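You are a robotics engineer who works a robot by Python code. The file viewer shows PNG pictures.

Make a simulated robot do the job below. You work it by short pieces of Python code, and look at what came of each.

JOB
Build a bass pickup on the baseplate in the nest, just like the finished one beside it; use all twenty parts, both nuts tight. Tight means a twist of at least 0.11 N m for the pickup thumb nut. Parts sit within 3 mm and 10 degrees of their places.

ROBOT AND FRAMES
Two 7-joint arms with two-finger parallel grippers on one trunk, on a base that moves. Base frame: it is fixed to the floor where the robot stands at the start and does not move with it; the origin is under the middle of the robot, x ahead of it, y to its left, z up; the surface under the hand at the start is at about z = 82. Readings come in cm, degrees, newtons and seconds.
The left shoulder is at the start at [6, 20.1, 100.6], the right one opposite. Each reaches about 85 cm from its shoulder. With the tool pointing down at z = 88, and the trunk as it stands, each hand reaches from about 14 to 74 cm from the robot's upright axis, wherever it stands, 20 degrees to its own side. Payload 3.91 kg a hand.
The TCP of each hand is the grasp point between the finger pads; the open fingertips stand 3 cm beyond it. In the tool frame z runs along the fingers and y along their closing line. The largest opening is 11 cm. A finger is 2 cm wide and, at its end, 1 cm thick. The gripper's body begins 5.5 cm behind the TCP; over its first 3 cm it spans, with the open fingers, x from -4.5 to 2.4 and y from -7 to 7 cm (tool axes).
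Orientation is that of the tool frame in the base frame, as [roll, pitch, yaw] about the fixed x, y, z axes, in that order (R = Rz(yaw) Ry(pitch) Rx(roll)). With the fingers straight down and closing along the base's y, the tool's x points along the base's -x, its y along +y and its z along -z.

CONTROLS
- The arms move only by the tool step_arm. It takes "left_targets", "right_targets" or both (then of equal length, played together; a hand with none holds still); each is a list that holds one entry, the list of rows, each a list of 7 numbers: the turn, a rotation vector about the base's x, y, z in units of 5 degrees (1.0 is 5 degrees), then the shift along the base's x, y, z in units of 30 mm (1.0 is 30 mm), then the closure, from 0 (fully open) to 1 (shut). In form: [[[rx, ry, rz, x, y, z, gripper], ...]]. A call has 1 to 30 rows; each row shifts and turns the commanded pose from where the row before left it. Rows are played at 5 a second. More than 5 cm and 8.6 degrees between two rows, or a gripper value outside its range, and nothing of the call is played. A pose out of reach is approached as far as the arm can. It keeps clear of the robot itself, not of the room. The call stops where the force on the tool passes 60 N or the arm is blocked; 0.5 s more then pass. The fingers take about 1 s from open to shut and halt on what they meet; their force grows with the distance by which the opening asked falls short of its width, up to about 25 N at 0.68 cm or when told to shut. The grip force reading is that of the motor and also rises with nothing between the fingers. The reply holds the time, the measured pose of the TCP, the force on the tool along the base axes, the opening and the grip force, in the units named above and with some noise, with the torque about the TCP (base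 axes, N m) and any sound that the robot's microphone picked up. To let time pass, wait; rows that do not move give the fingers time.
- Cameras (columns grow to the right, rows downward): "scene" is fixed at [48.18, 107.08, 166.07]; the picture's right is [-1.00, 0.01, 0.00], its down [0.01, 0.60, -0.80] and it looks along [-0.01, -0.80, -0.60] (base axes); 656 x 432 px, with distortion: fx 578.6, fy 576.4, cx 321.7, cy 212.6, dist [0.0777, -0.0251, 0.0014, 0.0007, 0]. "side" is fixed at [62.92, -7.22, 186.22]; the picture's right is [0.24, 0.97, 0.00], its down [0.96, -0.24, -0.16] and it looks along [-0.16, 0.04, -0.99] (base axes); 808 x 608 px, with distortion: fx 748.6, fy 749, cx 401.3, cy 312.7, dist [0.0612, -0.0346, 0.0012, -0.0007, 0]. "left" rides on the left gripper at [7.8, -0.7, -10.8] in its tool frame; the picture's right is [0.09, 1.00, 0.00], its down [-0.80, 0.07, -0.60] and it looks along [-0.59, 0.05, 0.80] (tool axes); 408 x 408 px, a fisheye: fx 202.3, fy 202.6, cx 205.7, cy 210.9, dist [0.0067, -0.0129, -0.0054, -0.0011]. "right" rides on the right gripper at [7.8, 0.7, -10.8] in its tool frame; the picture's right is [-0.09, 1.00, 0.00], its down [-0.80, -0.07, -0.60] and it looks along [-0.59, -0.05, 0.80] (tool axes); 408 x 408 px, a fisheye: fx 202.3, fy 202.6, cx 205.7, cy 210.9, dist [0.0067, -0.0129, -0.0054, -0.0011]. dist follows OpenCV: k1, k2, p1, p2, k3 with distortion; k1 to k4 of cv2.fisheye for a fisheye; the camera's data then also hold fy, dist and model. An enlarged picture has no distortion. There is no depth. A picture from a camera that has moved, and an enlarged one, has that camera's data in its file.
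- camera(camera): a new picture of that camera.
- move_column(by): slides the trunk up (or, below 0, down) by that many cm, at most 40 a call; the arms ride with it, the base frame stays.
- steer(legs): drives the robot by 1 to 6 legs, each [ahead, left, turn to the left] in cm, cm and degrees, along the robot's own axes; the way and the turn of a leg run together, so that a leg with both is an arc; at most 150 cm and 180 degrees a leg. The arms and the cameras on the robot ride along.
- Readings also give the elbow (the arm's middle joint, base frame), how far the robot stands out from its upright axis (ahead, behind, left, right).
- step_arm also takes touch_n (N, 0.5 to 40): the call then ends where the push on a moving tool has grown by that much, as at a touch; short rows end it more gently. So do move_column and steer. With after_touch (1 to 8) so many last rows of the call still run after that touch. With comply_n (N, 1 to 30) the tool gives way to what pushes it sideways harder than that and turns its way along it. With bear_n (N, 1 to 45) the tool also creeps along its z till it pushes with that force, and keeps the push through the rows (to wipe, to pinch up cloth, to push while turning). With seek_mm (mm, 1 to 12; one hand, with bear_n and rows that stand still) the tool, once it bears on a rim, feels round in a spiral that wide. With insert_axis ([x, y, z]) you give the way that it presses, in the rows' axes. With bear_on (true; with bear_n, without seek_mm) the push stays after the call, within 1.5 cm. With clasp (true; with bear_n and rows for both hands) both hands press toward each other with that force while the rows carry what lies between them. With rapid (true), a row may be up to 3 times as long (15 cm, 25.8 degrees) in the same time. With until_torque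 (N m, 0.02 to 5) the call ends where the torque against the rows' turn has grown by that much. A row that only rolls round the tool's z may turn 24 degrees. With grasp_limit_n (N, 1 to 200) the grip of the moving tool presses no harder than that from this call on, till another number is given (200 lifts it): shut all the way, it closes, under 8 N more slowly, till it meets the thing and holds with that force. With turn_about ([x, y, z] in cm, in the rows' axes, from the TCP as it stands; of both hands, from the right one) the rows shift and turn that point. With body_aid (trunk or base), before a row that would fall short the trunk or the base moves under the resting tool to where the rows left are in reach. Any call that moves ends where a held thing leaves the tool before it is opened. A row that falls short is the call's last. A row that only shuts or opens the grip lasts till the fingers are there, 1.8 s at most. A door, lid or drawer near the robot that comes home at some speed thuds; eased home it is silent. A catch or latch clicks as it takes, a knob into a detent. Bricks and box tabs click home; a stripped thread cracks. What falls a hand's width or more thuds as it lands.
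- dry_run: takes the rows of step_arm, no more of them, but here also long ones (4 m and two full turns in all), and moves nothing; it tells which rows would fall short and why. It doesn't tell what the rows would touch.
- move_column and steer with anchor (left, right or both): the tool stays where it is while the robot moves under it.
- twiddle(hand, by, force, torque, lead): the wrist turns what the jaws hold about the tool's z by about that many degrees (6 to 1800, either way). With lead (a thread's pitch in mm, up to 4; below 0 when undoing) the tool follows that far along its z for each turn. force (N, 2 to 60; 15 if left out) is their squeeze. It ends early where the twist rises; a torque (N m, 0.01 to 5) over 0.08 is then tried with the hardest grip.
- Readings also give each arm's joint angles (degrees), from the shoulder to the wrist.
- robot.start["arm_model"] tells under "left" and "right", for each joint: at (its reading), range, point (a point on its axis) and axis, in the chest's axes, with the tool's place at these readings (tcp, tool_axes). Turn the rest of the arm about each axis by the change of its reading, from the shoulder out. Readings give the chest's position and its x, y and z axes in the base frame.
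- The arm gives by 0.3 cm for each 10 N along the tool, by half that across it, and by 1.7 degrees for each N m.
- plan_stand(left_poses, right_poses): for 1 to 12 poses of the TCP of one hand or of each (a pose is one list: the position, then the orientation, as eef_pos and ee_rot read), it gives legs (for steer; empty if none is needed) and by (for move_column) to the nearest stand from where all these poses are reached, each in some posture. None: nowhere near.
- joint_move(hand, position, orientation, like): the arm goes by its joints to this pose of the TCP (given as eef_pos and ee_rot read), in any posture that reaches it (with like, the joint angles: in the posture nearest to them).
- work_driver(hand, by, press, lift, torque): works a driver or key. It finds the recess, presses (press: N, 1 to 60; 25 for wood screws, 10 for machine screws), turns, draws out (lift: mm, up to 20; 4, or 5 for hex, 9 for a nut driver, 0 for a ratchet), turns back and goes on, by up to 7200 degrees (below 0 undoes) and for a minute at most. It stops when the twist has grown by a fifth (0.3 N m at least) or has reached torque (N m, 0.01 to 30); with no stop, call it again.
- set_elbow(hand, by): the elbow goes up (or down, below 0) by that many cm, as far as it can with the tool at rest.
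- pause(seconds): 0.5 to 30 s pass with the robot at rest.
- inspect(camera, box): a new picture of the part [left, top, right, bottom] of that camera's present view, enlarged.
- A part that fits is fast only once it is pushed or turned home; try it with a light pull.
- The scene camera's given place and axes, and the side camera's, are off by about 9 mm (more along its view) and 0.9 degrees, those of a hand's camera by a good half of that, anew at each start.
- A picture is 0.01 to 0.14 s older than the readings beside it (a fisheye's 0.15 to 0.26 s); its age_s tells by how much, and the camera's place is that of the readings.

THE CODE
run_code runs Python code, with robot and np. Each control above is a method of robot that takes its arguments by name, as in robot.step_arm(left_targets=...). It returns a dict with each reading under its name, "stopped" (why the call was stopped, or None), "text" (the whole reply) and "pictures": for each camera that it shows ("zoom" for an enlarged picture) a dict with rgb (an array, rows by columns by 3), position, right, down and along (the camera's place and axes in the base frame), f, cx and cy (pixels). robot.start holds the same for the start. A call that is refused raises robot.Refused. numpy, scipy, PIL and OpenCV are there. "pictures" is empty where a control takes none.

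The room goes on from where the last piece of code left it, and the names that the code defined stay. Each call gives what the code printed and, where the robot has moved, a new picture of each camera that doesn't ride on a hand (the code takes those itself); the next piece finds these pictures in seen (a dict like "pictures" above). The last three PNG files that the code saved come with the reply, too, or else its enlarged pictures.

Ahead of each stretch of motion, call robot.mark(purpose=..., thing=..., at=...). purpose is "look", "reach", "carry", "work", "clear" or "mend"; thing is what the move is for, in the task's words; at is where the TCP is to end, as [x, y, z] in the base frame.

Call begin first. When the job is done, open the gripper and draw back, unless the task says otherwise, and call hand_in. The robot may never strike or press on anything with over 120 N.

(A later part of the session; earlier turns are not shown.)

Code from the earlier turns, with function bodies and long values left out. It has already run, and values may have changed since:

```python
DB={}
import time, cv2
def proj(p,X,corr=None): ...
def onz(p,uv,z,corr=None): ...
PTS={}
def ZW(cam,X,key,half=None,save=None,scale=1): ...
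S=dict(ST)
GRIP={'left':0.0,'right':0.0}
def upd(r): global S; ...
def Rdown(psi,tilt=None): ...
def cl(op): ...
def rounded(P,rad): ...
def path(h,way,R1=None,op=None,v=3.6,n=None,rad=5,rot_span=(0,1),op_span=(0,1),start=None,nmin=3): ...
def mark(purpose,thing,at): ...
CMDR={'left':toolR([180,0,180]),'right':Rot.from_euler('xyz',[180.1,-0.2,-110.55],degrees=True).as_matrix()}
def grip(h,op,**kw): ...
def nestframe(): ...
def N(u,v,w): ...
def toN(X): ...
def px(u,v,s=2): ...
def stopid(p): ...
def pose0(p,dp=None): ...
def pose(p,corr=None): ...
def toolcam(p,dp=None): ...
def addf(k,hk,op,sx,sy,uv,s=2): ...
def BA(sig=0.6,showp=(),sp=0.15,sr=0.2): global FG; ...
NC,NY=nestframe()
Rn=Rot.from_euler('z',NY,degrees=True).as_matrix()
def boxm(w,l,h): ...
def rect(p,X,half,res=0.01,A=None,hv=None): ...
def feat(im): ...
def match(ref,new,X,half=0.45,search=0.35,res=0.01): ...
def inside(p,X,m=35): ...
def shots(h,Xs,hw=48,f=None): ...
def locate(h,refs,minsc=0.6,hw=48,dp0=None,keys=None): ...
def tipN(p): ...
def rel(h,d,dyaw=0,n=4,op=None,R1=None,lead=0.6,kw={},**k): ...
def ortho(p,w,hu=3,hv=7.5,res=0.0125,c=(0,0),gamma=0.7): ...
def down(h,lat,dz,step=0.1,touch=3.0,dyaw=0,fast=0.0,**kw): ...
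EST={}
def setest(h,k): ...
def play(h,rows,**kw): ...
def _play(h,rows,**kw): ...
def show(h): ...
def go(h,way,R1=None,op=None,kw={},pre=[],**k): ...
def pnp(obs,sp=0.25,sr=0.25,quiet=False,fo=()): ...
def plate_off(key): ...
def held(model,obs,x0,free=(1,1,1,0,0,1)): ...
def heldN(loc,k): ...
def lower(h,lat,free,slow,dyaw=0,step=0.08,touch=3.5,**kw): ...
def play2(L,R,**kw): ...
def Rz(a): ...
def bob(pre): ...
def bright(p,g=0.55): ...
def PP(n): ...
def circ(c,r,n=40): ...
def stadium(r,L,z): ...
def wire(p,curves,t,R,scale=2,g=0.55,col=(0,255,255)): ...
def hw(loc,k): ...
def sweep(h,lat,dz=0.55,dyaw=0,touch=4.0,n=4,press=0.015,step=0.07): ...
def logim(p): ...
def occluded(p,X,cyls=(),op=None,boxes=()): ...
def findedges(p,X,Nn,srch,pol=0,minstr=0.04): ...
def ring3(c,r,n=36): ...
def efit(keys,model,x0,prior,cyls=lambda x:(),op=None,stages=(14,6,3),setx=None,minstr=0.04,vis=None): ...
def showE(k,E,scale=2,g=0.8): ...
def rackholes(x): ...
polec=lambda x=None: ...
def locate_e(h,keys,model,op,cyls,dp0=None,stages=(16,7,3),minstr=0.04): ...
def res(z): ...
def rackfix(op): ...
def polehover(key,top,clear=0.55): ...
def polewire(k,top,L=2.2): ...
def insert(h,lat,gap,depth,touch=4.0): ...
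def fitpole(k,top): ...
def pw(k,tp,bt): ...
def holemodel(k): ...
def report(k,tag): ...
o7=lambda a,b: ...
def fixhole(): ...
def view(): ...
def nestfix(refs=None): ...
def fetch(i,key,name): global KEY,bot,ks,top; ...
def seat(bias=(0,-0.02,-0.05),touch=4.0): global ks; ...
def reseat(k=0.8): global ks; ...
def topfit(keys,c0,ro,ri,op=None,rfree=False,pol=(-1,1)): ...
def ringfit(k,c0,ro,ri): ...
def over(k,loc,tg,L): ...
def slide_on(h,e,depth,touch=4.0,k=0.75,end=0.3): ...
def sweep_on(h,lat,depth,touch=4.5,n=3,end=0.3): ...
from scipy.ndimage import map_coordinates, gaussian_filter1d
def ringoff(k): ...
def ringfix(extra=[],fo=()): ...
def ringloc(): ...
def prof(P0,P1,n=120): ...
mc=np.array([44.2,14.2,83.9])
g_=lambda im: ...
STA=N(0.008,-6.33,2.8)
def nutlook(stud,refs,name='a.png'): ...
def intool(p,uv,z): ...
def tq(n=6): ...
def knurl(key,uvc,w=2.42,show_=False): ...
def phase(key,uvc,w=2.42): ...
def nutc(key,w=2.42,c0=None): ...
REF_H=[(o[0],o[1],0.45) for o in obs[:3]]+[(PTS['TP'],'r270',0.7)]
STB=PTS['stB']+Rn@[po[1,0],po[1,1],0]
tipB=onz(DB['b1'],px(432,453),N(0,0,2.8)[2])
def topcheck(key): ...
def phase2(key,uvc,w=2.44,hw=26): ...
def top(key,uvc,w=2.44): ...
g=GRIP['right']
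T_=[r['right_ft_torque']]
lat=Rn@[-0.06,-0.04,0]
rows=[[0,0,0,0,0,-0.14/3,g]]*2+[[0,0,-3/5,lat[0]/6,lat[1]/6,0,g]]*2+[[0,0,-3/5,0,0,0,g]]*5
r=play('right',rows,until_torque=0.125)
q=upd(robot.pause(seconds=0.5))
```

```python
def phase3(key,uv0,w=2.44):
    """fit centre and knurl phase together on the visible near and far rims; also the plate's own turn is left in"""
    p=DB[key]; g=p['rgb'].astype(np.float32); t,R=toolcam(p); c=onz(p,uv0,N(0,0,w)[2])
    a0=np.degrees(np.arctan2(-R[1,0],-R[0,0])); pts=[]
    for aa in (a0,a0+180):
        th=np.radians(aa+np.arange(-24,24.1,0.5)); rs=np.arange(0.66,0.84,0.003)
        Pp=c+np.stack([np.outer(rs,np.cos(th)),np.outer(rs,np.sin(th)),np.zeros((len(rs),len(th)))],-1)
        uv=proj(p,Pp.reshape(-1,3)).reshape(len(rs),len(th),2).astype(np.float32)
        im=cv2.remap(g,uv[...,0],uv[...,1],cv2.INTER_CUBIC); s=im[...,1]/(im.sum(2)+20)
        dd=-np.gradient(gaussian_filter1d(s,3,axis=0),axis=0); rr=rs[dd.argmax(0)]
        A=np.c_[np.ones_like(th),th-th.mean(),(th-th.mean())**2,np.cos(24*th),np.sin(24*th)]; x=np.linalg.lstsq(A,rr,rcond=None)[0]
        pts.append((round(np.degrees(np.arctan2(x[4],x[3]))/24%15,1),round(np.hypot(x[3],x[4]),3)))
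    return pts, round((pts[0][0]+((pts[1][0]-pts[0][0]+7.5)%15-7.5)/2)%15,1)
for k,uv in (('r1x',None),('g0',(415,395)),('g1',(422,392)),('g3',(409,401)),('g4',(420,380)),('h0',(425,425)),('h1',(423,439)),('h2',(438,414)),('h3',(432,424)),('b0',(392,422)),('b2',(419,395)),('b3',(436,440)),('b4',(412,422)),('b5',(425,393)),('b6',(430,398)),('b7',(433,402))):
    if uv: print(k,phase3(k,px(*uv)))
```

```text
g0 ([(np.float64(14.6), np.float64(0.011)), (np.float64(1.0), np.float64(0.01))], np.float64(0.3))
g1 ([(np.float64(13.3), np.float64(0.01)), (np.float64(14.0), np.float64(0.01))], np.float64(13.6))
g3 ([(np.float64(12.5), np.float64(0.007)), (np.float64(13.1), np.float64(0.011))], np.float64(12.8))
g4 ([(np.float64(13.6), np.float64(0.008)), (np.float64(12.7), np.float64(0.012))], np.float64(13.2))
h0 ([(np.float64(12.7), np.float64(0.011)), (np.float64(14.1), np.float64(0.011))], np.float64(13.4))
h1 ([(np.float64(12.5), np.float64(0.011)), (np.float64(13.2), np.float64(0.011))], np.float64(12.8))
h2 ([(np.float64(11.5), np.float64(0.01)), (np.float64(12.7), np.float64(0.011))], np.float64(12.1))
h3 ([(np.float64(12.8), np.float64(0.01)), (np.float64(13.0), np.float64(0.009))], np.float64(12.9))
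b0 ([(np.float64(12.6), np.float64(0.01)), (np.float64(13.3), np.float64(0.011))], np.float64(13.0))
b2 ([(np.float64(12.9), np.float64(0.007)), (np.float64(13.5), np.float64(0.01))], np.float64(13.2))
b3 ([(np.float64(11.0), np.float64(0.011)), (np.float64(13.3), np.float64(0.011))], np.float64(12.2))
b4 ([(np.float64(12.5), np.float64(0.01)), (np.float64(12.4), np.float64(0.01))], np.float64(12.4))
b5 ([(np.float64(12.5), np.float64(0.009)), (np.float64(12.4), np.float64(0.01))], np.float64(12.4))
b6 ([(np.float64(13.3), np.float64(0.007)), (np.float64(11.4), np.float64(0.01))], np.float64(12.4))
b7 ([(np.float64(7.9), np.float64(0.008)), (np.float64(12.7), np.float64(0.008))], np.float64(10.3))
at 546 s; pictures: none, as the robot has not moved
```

```python
ZW('side',NC,'sideQ'); po=plate_off('sideQ'); print(po[0])
tipA=PTS['stA']+Rn@[po[0,0],po[0,1],0]; tipA[2]=N(0,0,2.8)[2]; print(toN(tipA))
setest('right','b7'); CMDR['right']=Rdown(87.3)
e0=EST['right']+Rn@[-0.1,-0.05,-1.55]      # the commanded pose lies under the pressed one
tg=tipA+[0,0,0.25+3]
mark('reach','thumb nut',tipA+[0,0,2.64])
rows=[[0,0,0,0,0,0.5/3,g]]*3
e1=e0+[0,0,1.5]
rows+=path('right',[e1+[0,0,1.9],tg+[0,0,1.1],tg],Rdown(128),start=(e1,CMDR['right']),rad=1.2,v=2.8,rot_span=(0.2,0.85))
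rows+=[[0,0,0,0,0,0,g]]*2
r=play('right',rows)
REF_K=[REF_H[0],REF_H[1],REF_H[2],REF_H[3]]; tipB_=tipB; tipB=tipA; STB_=STB; STB=STA
topcheck('a0')
```

```text
[-0.008  0.035  0.881]
[ 5.37404414e-03 -6.24833394e+00  2.80000000e+00]
right t 549.3 pos [51.92, -18.23, 88.85] rot [179.9, 0.0, 127.6] F [0.01, 0.33, 2.1] Tq [0.01, 0.0, 0.03] open 0.92 gf 0.0 |  []
pnp n 3 err [0.  0.1 0.1] dp [ 0.05  0.02 -0.06] [-0.04  0.12 -0.03]
scores [0.99, 0, 0.93, 0.96]
(array([-0.15896613, -6.33668396,  2.48100093]), array([179.94990742,   0.23496243, 127.70159217]))
nut in tool [-0.018  0.186  3.061] nut minus tips [ 0.164  0.088 -0.061] [405.91496748 412.3163692 ]
crop origin 258 143 scale 6
at 549 s; pictures: scene, side, a.png
```

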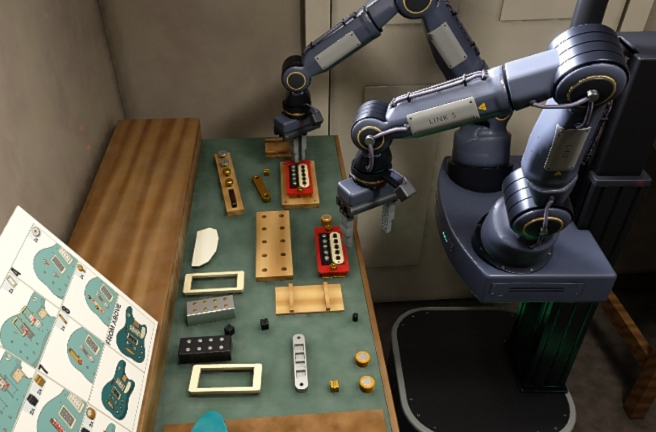

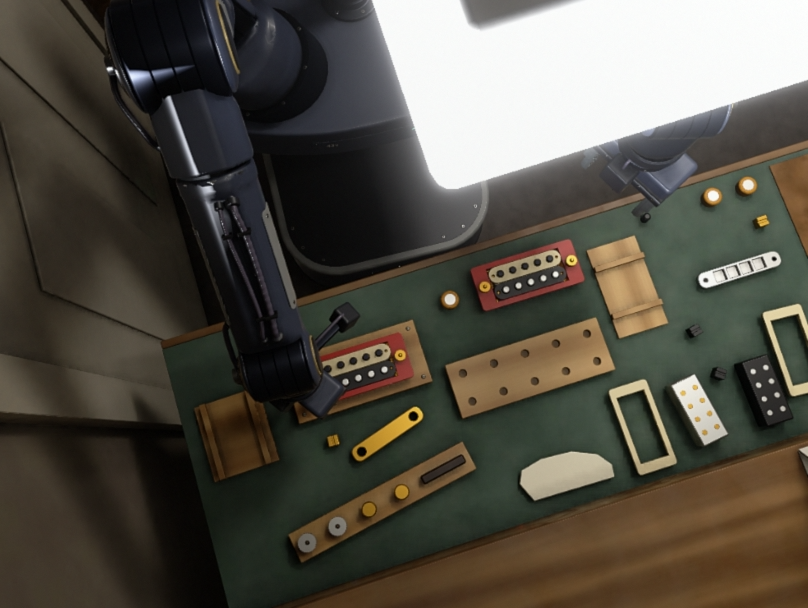

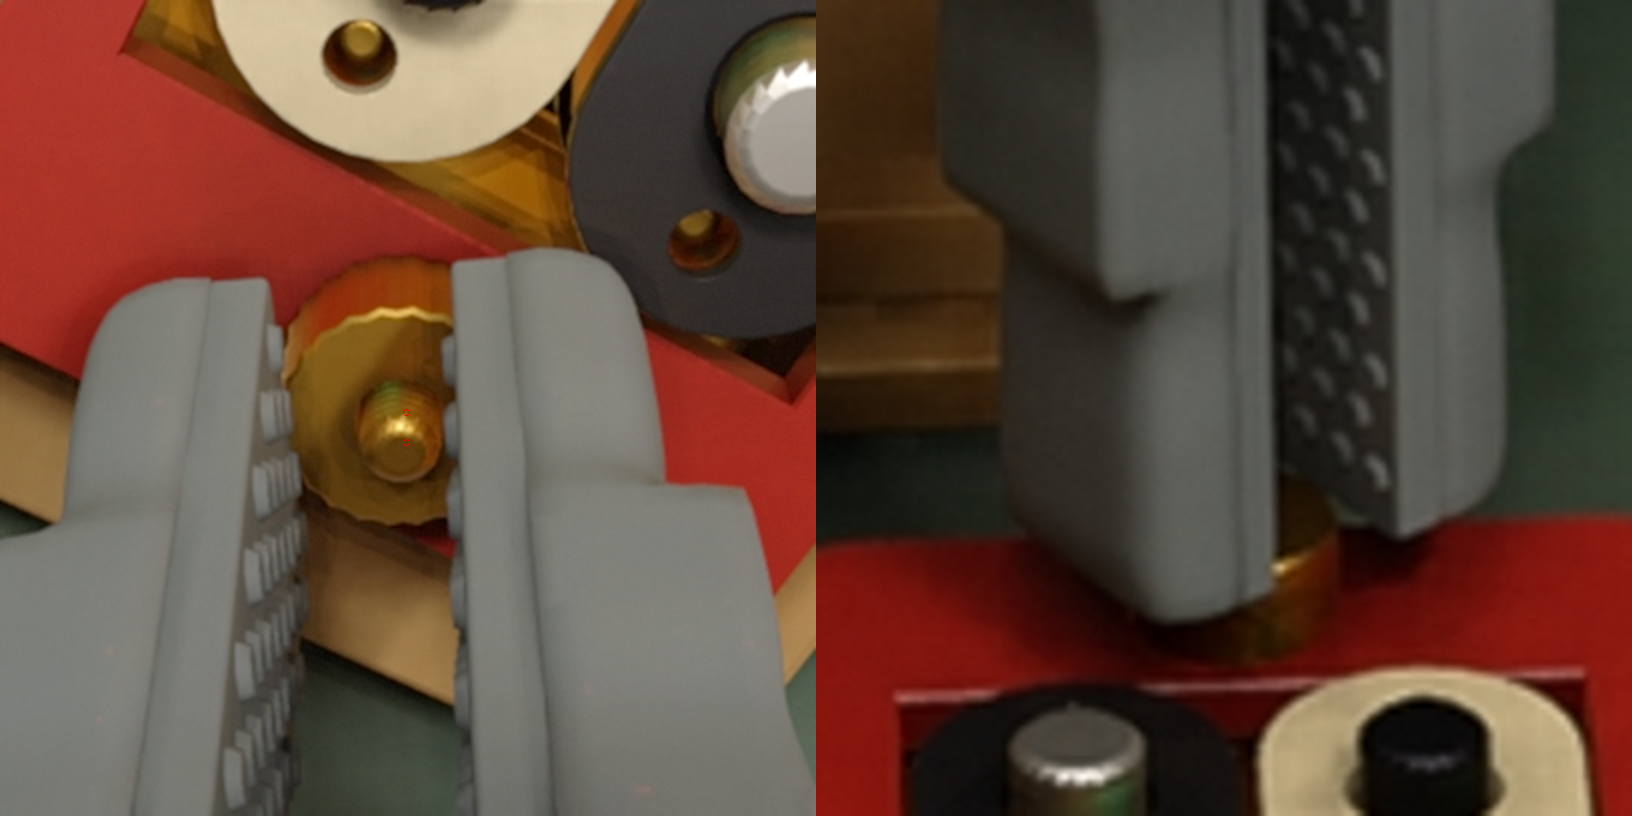

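```python
print(phase3('a0',px(400,420)))
mark('work','thumb nut',tipA+[0,0,2.62])
lat=Rn@[0.12,0.06,0]
r=play('right',[[0,0,0,lat[0]/3,lat[1]/3,0.04/3,g],[0,0,0,0,0,0,g]])
r=play('right',[[0,0,0,0,0,0,g]]*4,bear_n=45)
q=upd(robot.pause(seconds=0.5)); print(q['right_ft_torque'],q['right_ee_rot'],q['right_mean force'])
topcheck('a1')
```

```text
([(np.float64(13.7), np.float64(0.009)), (np.float64(11.9), np.float64(0.011))], np.float64(12.8))
right t 549.8 pos [51.89, -18.19, 88.89] rot [179.9, -0.2, 127.6] F [-1.4, -0.2, 2.0] Tq [-0.01, 0.0, 0.0] open 0.92 gf 0.1 |  []
right t 550.9 pos [51.89, -18.18, 88.85] rot [179.7, 0.2, 127.6] F [-5.38, -2.41, 28.26] Tq [-0.12, 0.15, 0.03] open 0.92 gf 0.0 |  []
[-0.07, 0.18, 0.01] [179.5, 0.4, 127.6] [-7.22, -3.76, 44.04]
pnp n 3 err [0.1 0.1 0. ] dp [ 0.08  0.   -0.17] [-0.06  0.15 -0.11]
scores [0.98, 0, 0.93, 0.95]
(array([-0.07245297, -6.32260534,  2.44413268]), array([179.60639878,   0.61885582, 127.6206686 ]))
nut in tool [0.019 0.106 3.025] nut minus tips [ 0.078  0.074 -0.024] [404.61218502 423.01739778]
crop origin 258 143 scale 6
at 551 s; pictures: scene, side, a.png
```

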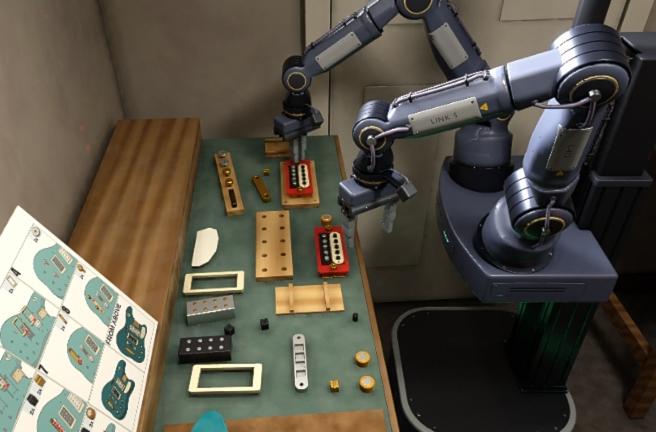

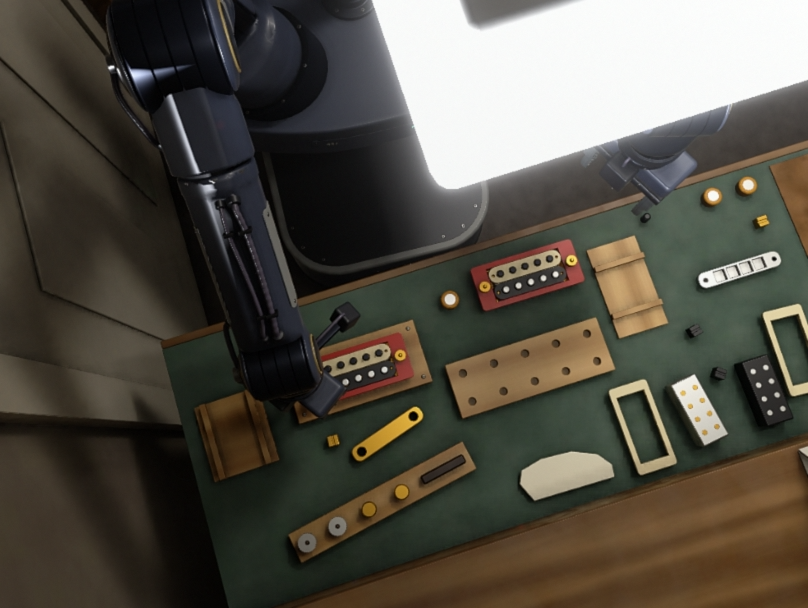

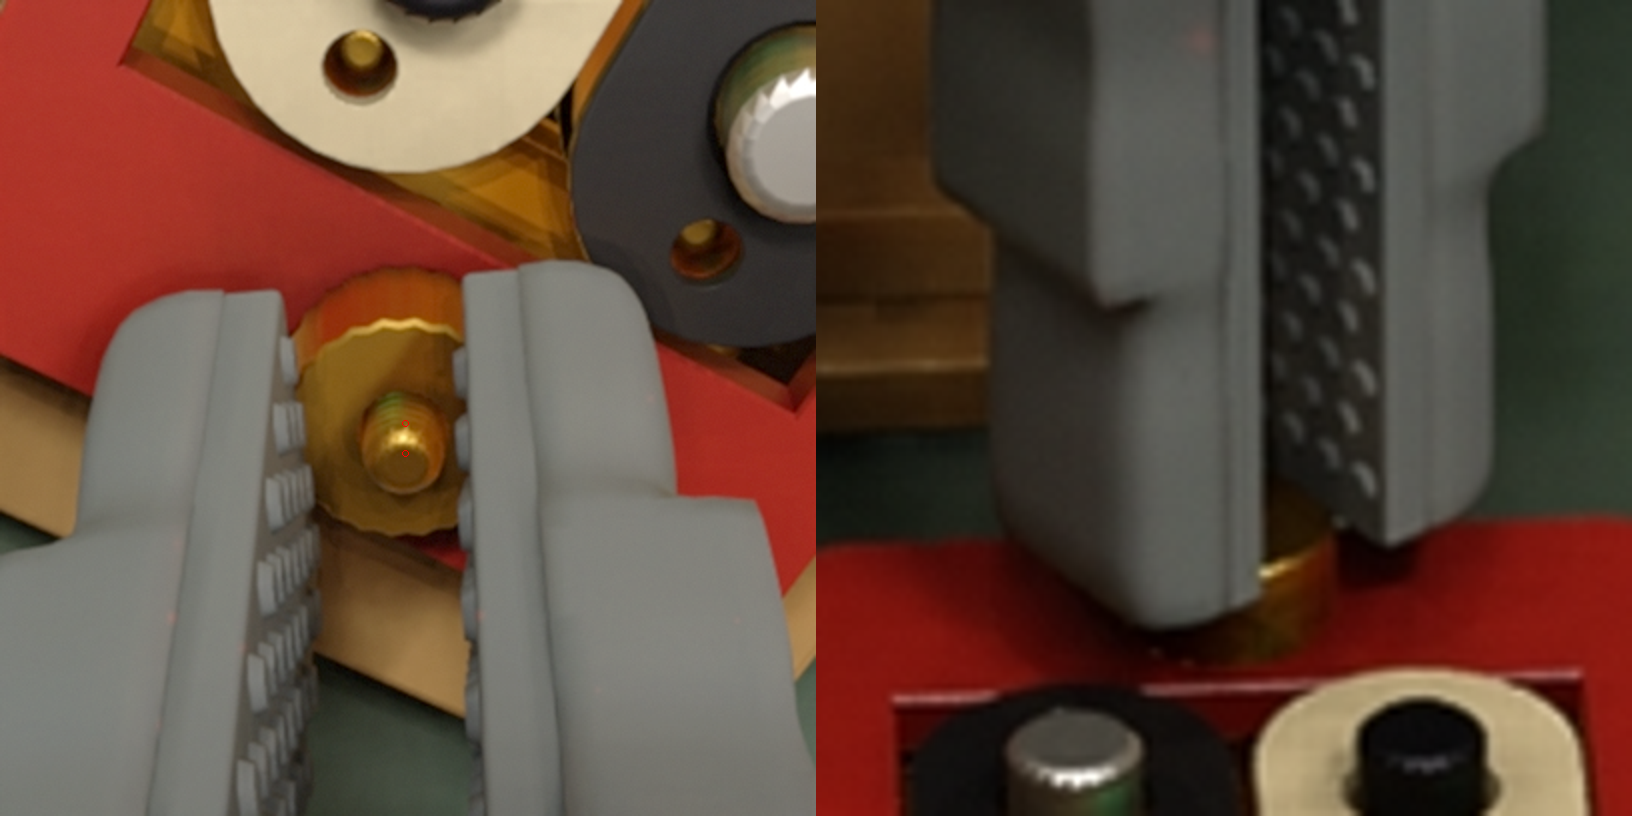

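```python
lat=Rn@[-0.08,0,0]
rows=[[0,0,-3/5,0,0,-0.11/3,g]]*2+[[0,0,-3/5,lat[0]/6,lat[1]/6,-0.11/3,g]]*2+[[0,0,-3/5,0,0,0,g]]*5
r=play('right',rows,until_torque=0.18); print(r['stopped'])
q=upd(robot.pause(seconds=0.5)); print(q['right_ft_torque'],q['right_ee_rot'],q['right_mean force'])
topcheck('a2')
```

```text
right t 554.7 pos [52.05, -18.22, 88.78] rot [178.9, 0.2, 101.4] F [-2.0, -3.7, 51.3] Tq [-0.15, 0.17, 0.17] open 0.97 gf 1.4 |  []
None
[-0.12, 0.17, 0.07] [179.2, 0.2, 101.2] [-2.87, -4.08, 50.6]
pnp n 2 err [0. 0.] dp [ 0.05 -0.01  0.02] [ 0.01  0.15 -0.02]
scores [0.89, 0, None, 0.86]
(array([ 0.06286991, -6.32407116,  2.43306203]), array([179.07870777,   0.53315041, 101.18332307]))
nut in tool [ 0.083 -0.047  3.012] nut minus tips [-0.057  0.076 -0.013] [404.22470367 416.64537181]
crop origin 258 143 scale 6
at 555 s; pictures: scene, side, a.png
```

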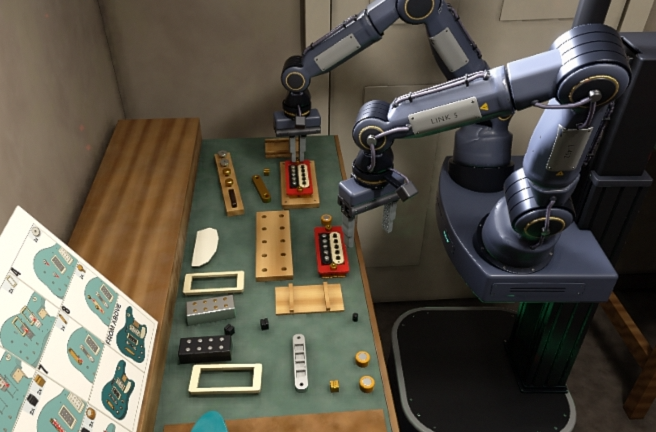

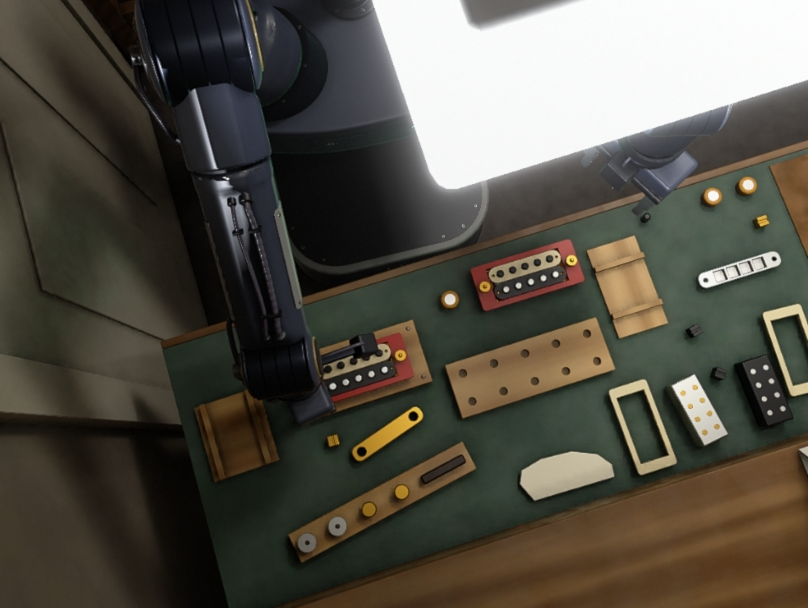

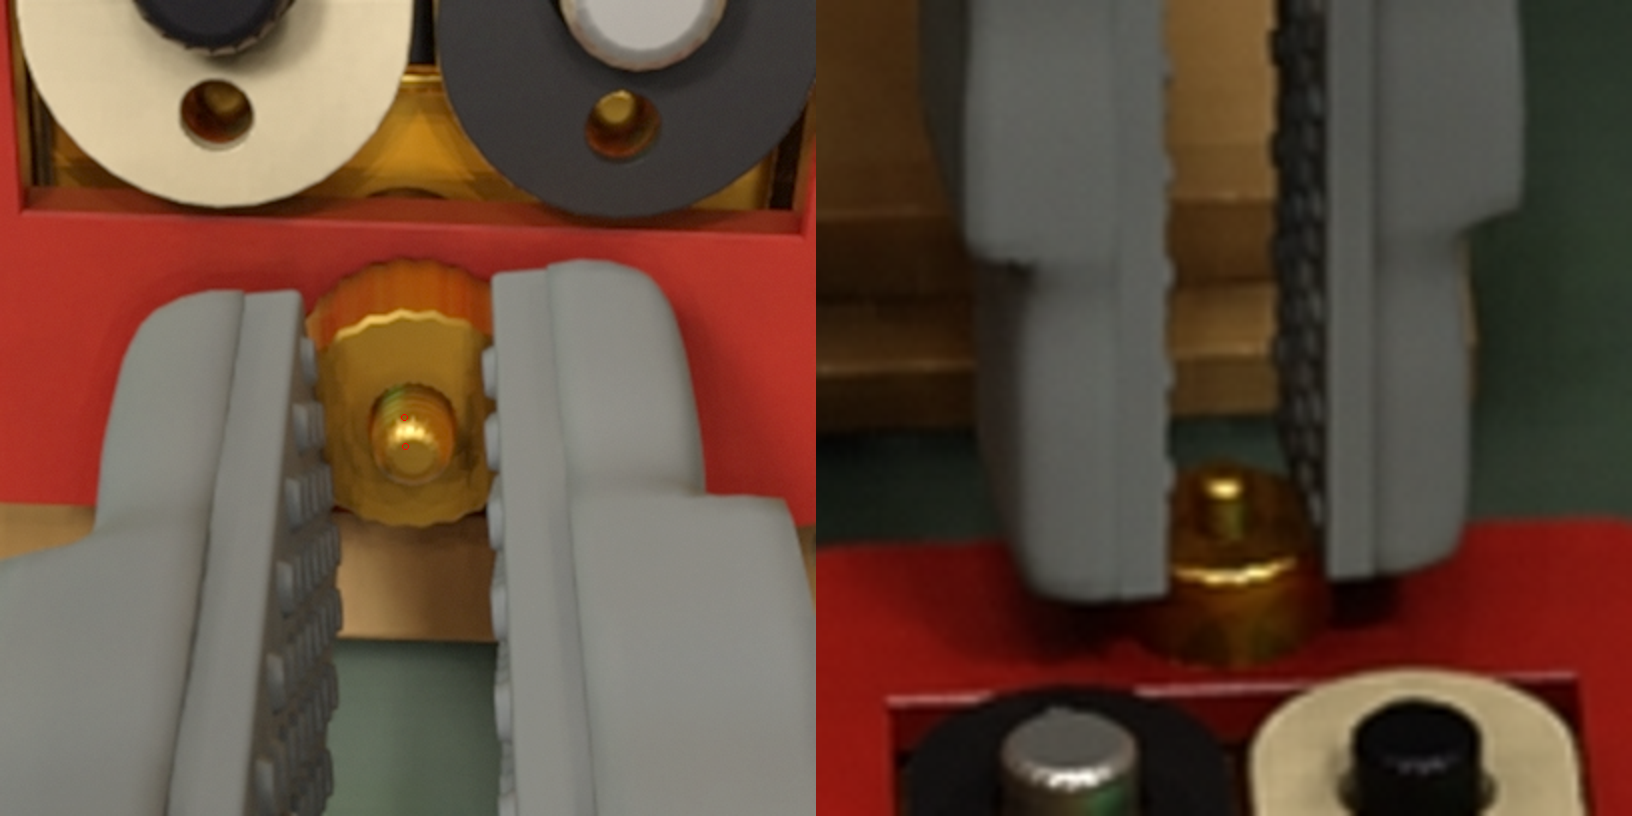

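```python
g0=GRIP['right']
up=[[0,0,0,0,0,d/3,g0] for d in (0.45,0.6,0.65,0.7,0.9,1.2,1.6)]   # 6.1 cm commanded, of which ~2.1 only unloads
p1=np.array(S['right_eef_pos'])+[0,0,4.0]
pend=np.array([38.,-24.,101.])
way=[p1+[0,0,4.0],pend]
C=rounded([p1]+way,4); s=np.r_[0,np.cumsum(np.linalg.norm(np.diff(C,axis=0),axis=1))]+np.arange(len(C))*1e-9
steps=np.array([2.0,2.5,2.9,3.1,3.1,2.8,2.2,1.4,0.6]); steps*=s[-1]/steps.sum()
e=np.r_[0,np.cumsum(steps)]
P=np.stack([np.interp(e,s,C[:,k]) for k in range(3)],1)
rows=list(up)
for i in range(len(steps)):
    g=g0+(cl(8.0)-g0)*min(1,(i+1)/6)
    rows.append([0,0,0,*((P[i+1]-P[i])/3),g])
rows=[[float(x) for x in r] for r in rows]
print(np.round(P,1)); print(np.round(rows,2))
print(robot.dry_run(right_targets=[rows])['text'])
ROWS_OUT=rows
```

```text
[[ 52.1 -18.2  92.8]
 [ 52.  -18.2  94.6]
 [ 51.  -18.6  96.6]
 [ 48.8 -19.5  97.7]
 [ 46.3 -20.6  98.5]
 [ 43.7 -21.6  99.3]
 [ 41.4 -22.6 100. ]
 [ 39.6 -23.3 100.5]
 [ 38.5 -23.8 100.9]
 [ 38.  -24.  101. ]]
[[ 0.    0.    0.    0.    0.    0.15  0.91]
 [ 0.    0.    0.    0.    0.    0.2   0.91]
 [ 0.    0.    0.    0.    0.    0.22  0.91]
 [ 0.    0.    0.    0.    0.    0.23  0.91]
 [ 0.    0.    0.    0.    0.    0.3   0.91]
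 [ 0.    0.    0.    0.    0.    0.4   0.91]
 [ 0.    0.    0.    0.    0.    0.53  0.91]
 [ 0.    0.    0.   -0.   -0.    0.61  0.8 ]
 [ 0.    0.    0.   -0.34 -0.14  0.65  0.7 ]
 [ 0.    0.    0.   -0.73 -0.3   0.39  0.59]
 [ 0.    0.    0.   -0.85 -0.35  0.26  0.48]
 [ 0.    0.    0.   -0.85 -0.35  0.26  0.38]
 [ 0.    0.    0.   -0.77 -0.32  0.23  0.27]
 [ 0.    0.    0.   -0.6  -0.25  0.18  0.27]
 [ 0.    0.    0.   -0.38 -0.16  0.12  0.27]
 [ 0.    0.    0.   -0.16 -0.07  0.05  0.27]]
every row is in reach
at 555 s; pictures: scene, side
```

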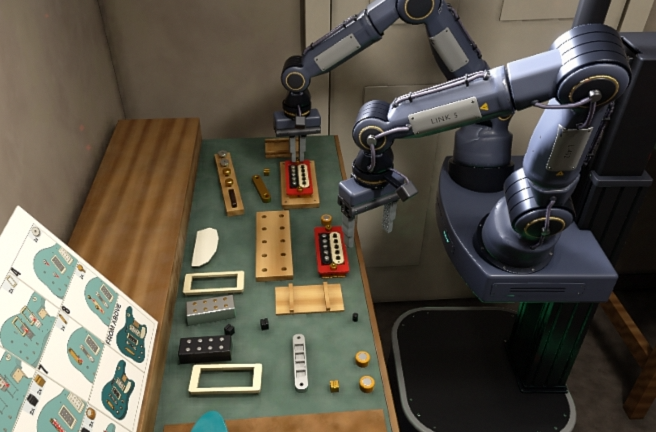

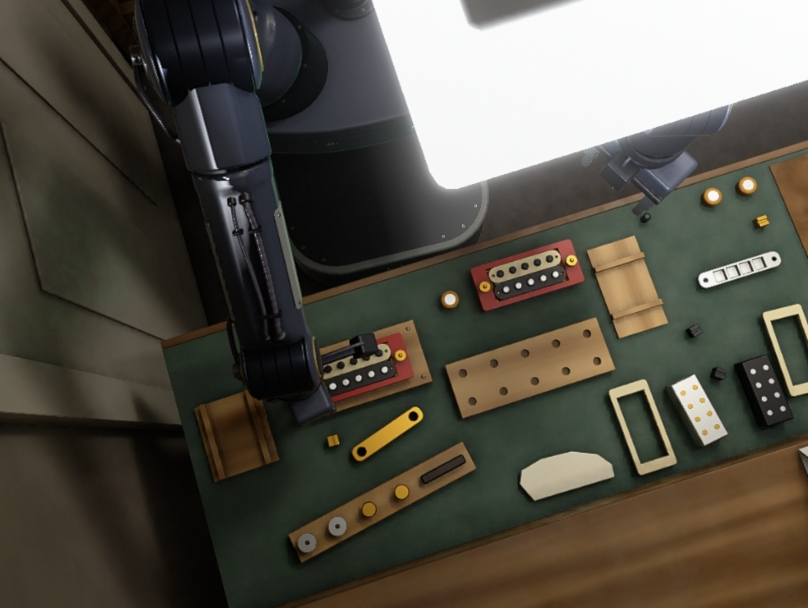

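```python
mark('clear','thumb nut',[38,-24,101])
r=play('right',ROWS_OUT)
print(r['stopped']); print(r['text'])
```

```text
right t 558.7 pos [37.93, -24.12, 100.77] rot [179.5, 0.1, 100.8] F [0.5, -0.1, -0.5] Tq [0.02, 0.0, -0.02] open 8.0 gf 0.1 |  []
None
time: 558.7
left_eef_pos: [38.22, 25.02, 99.04]
left_ee_rot: [-179.8, 0.0, 119.9]
left_contact_force: [0.7, 0.0, -0.4]
left_ft_torque: [0.04, -0.01, 0.02]
left_opening: 7.59
left_grip_force: 0.0
left_joint angles: [-1.0, 7.4, 2.5, 109.4, -22.2, 66.3, -47.0]
left_elbow: [10.55, 31.39, 132.02]
right_eef_pos: [37.93, -24.12, 100.77]
right_ee_rot: [179.5, 0.1, 100.8]
right_contact_force: [0.5, -0.1, -0.5]
right_ft_torque: [0.02, 0.0, -0.02]
right_opening: 8.0
right_grip_force: 0.1
right_joint angles: [-52.9, 8.8, -51.9, 108.6, -14.2, 66.7, 86.2]
right_elbow: [9.28, -27.68, 133.54]
right joints allow a turn about the tool's z of: [160.0, -260.0]
trunk travel left (down, up): [-45.1, 13.9]
robot x, y, heading: [0.06, -0.29, -0.2]
stands out: [44.3, 28.7, 38.2, 33.6]
chest position: [0.06, 0.09, 100.67]
chest axes: [[1.0, 0.0, -0.0012], [0.0, 1.0, -0.0001], [0.0012, 0.0001, 1.0]]
at 559 s; pictures: scene, side
```

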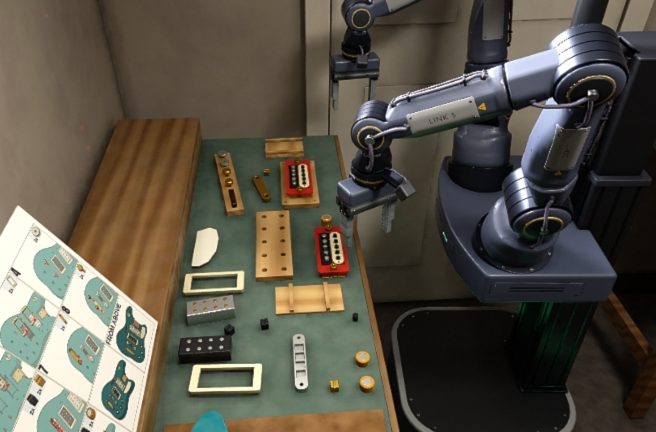

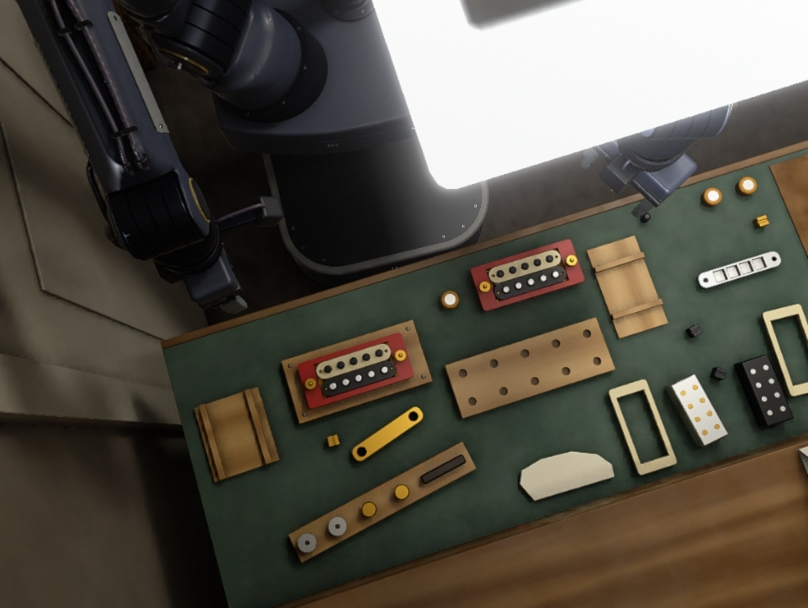

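```python
from PIL import Image
ZW('side',NC,'finS'); ZW('side',mc,'finSM')
ZW('scene',N(0,0,1.5),'finC'); ZW('scene',mc,'finCM')
def im(k): return Image.fromarray(DB[k]['rgb'].astype(np.uint8))
def side_by_side(ims):
    W=sum(i.width for i in ims); H=max(i.height for i in ims)
    o=Image.new('RGB',(W,H)); x=0
    for i in ims: o.paste(i,(x,0)); x+=i.width
    return o
side_by_side([im('finS'),im('finSM')]).save('a.png')
side_by_side([im('finC'),im('finCM')]).save('b.png')
s0=robot.start['pictures']
side_by_side([Image.fromarray(s0['side']['rgb'].astype(np.uint8)),Image.fromarray(seen['side']['rgb'].astype(np.uint8))]).save('c.png')
```

```text
at 559 s; pictures: a.png, b.png, c.png
```

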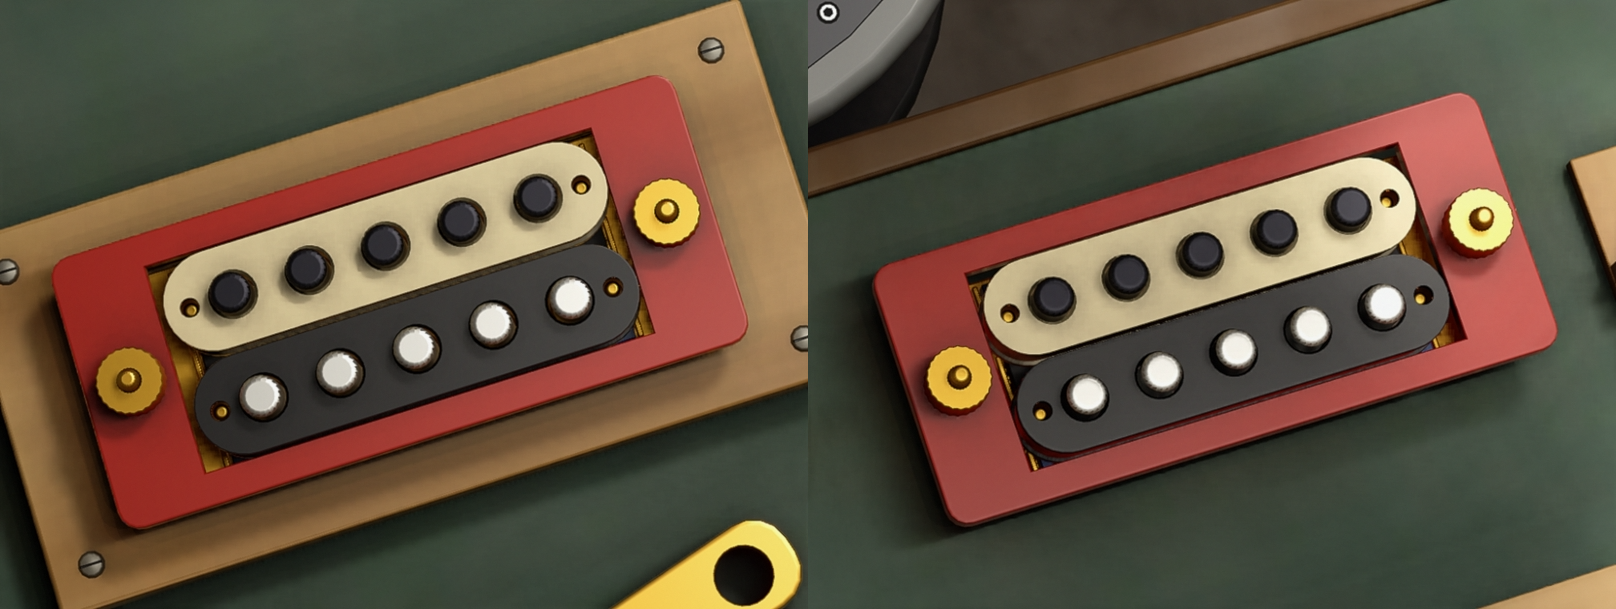

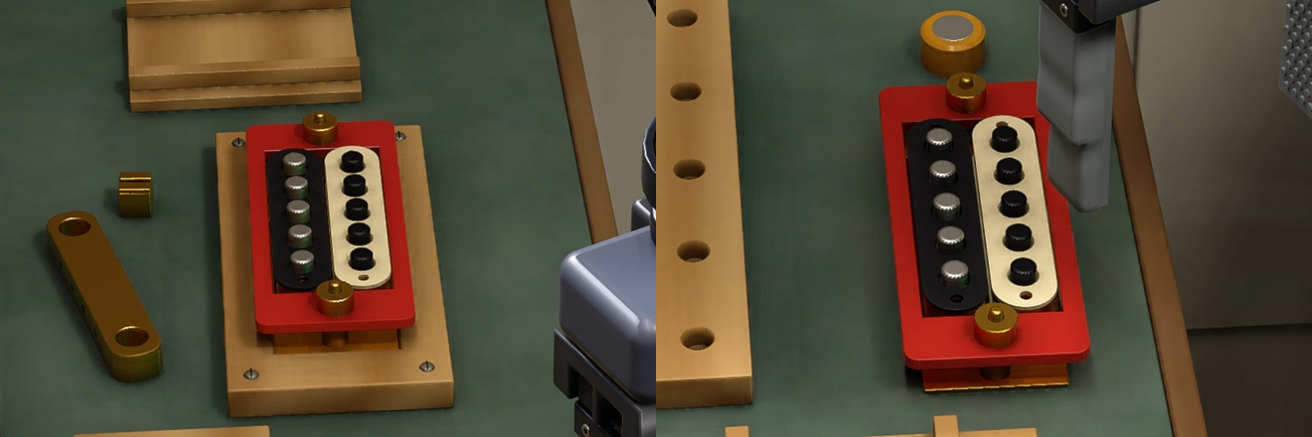

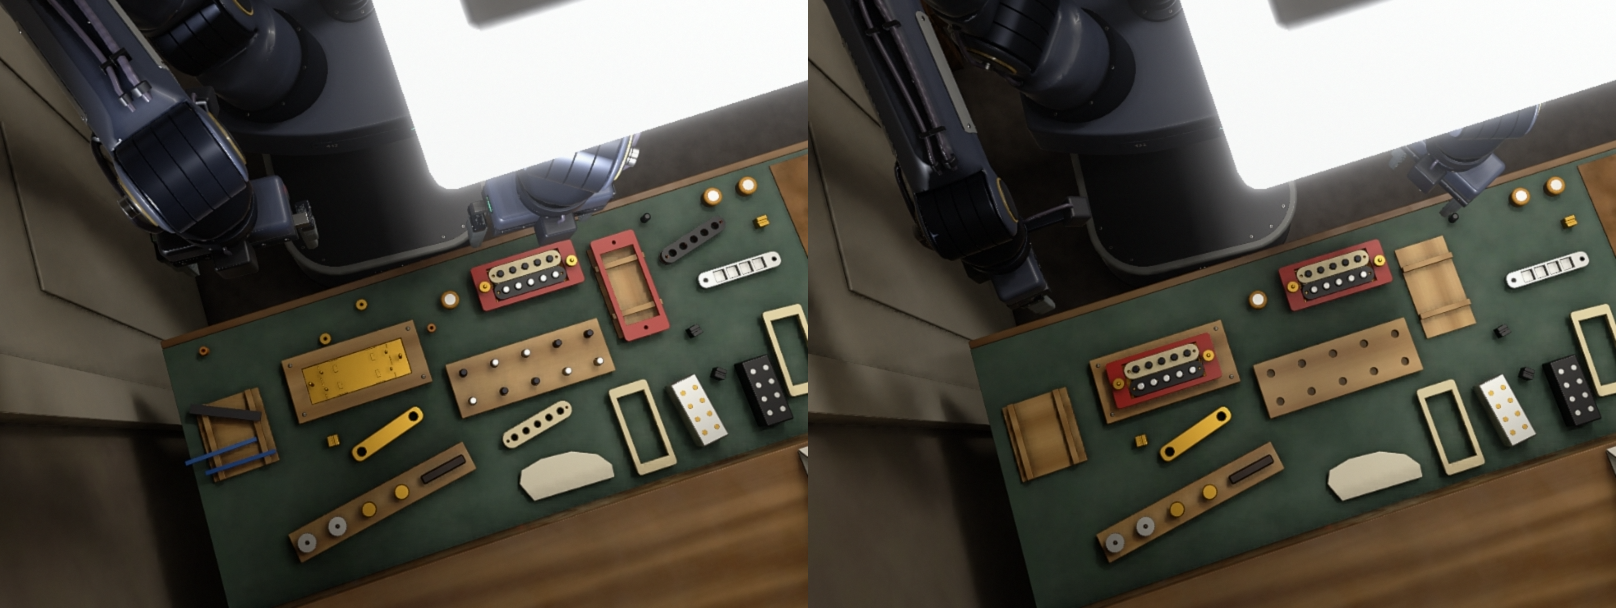

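Request:
hand_in()

```text
Handed in.
```

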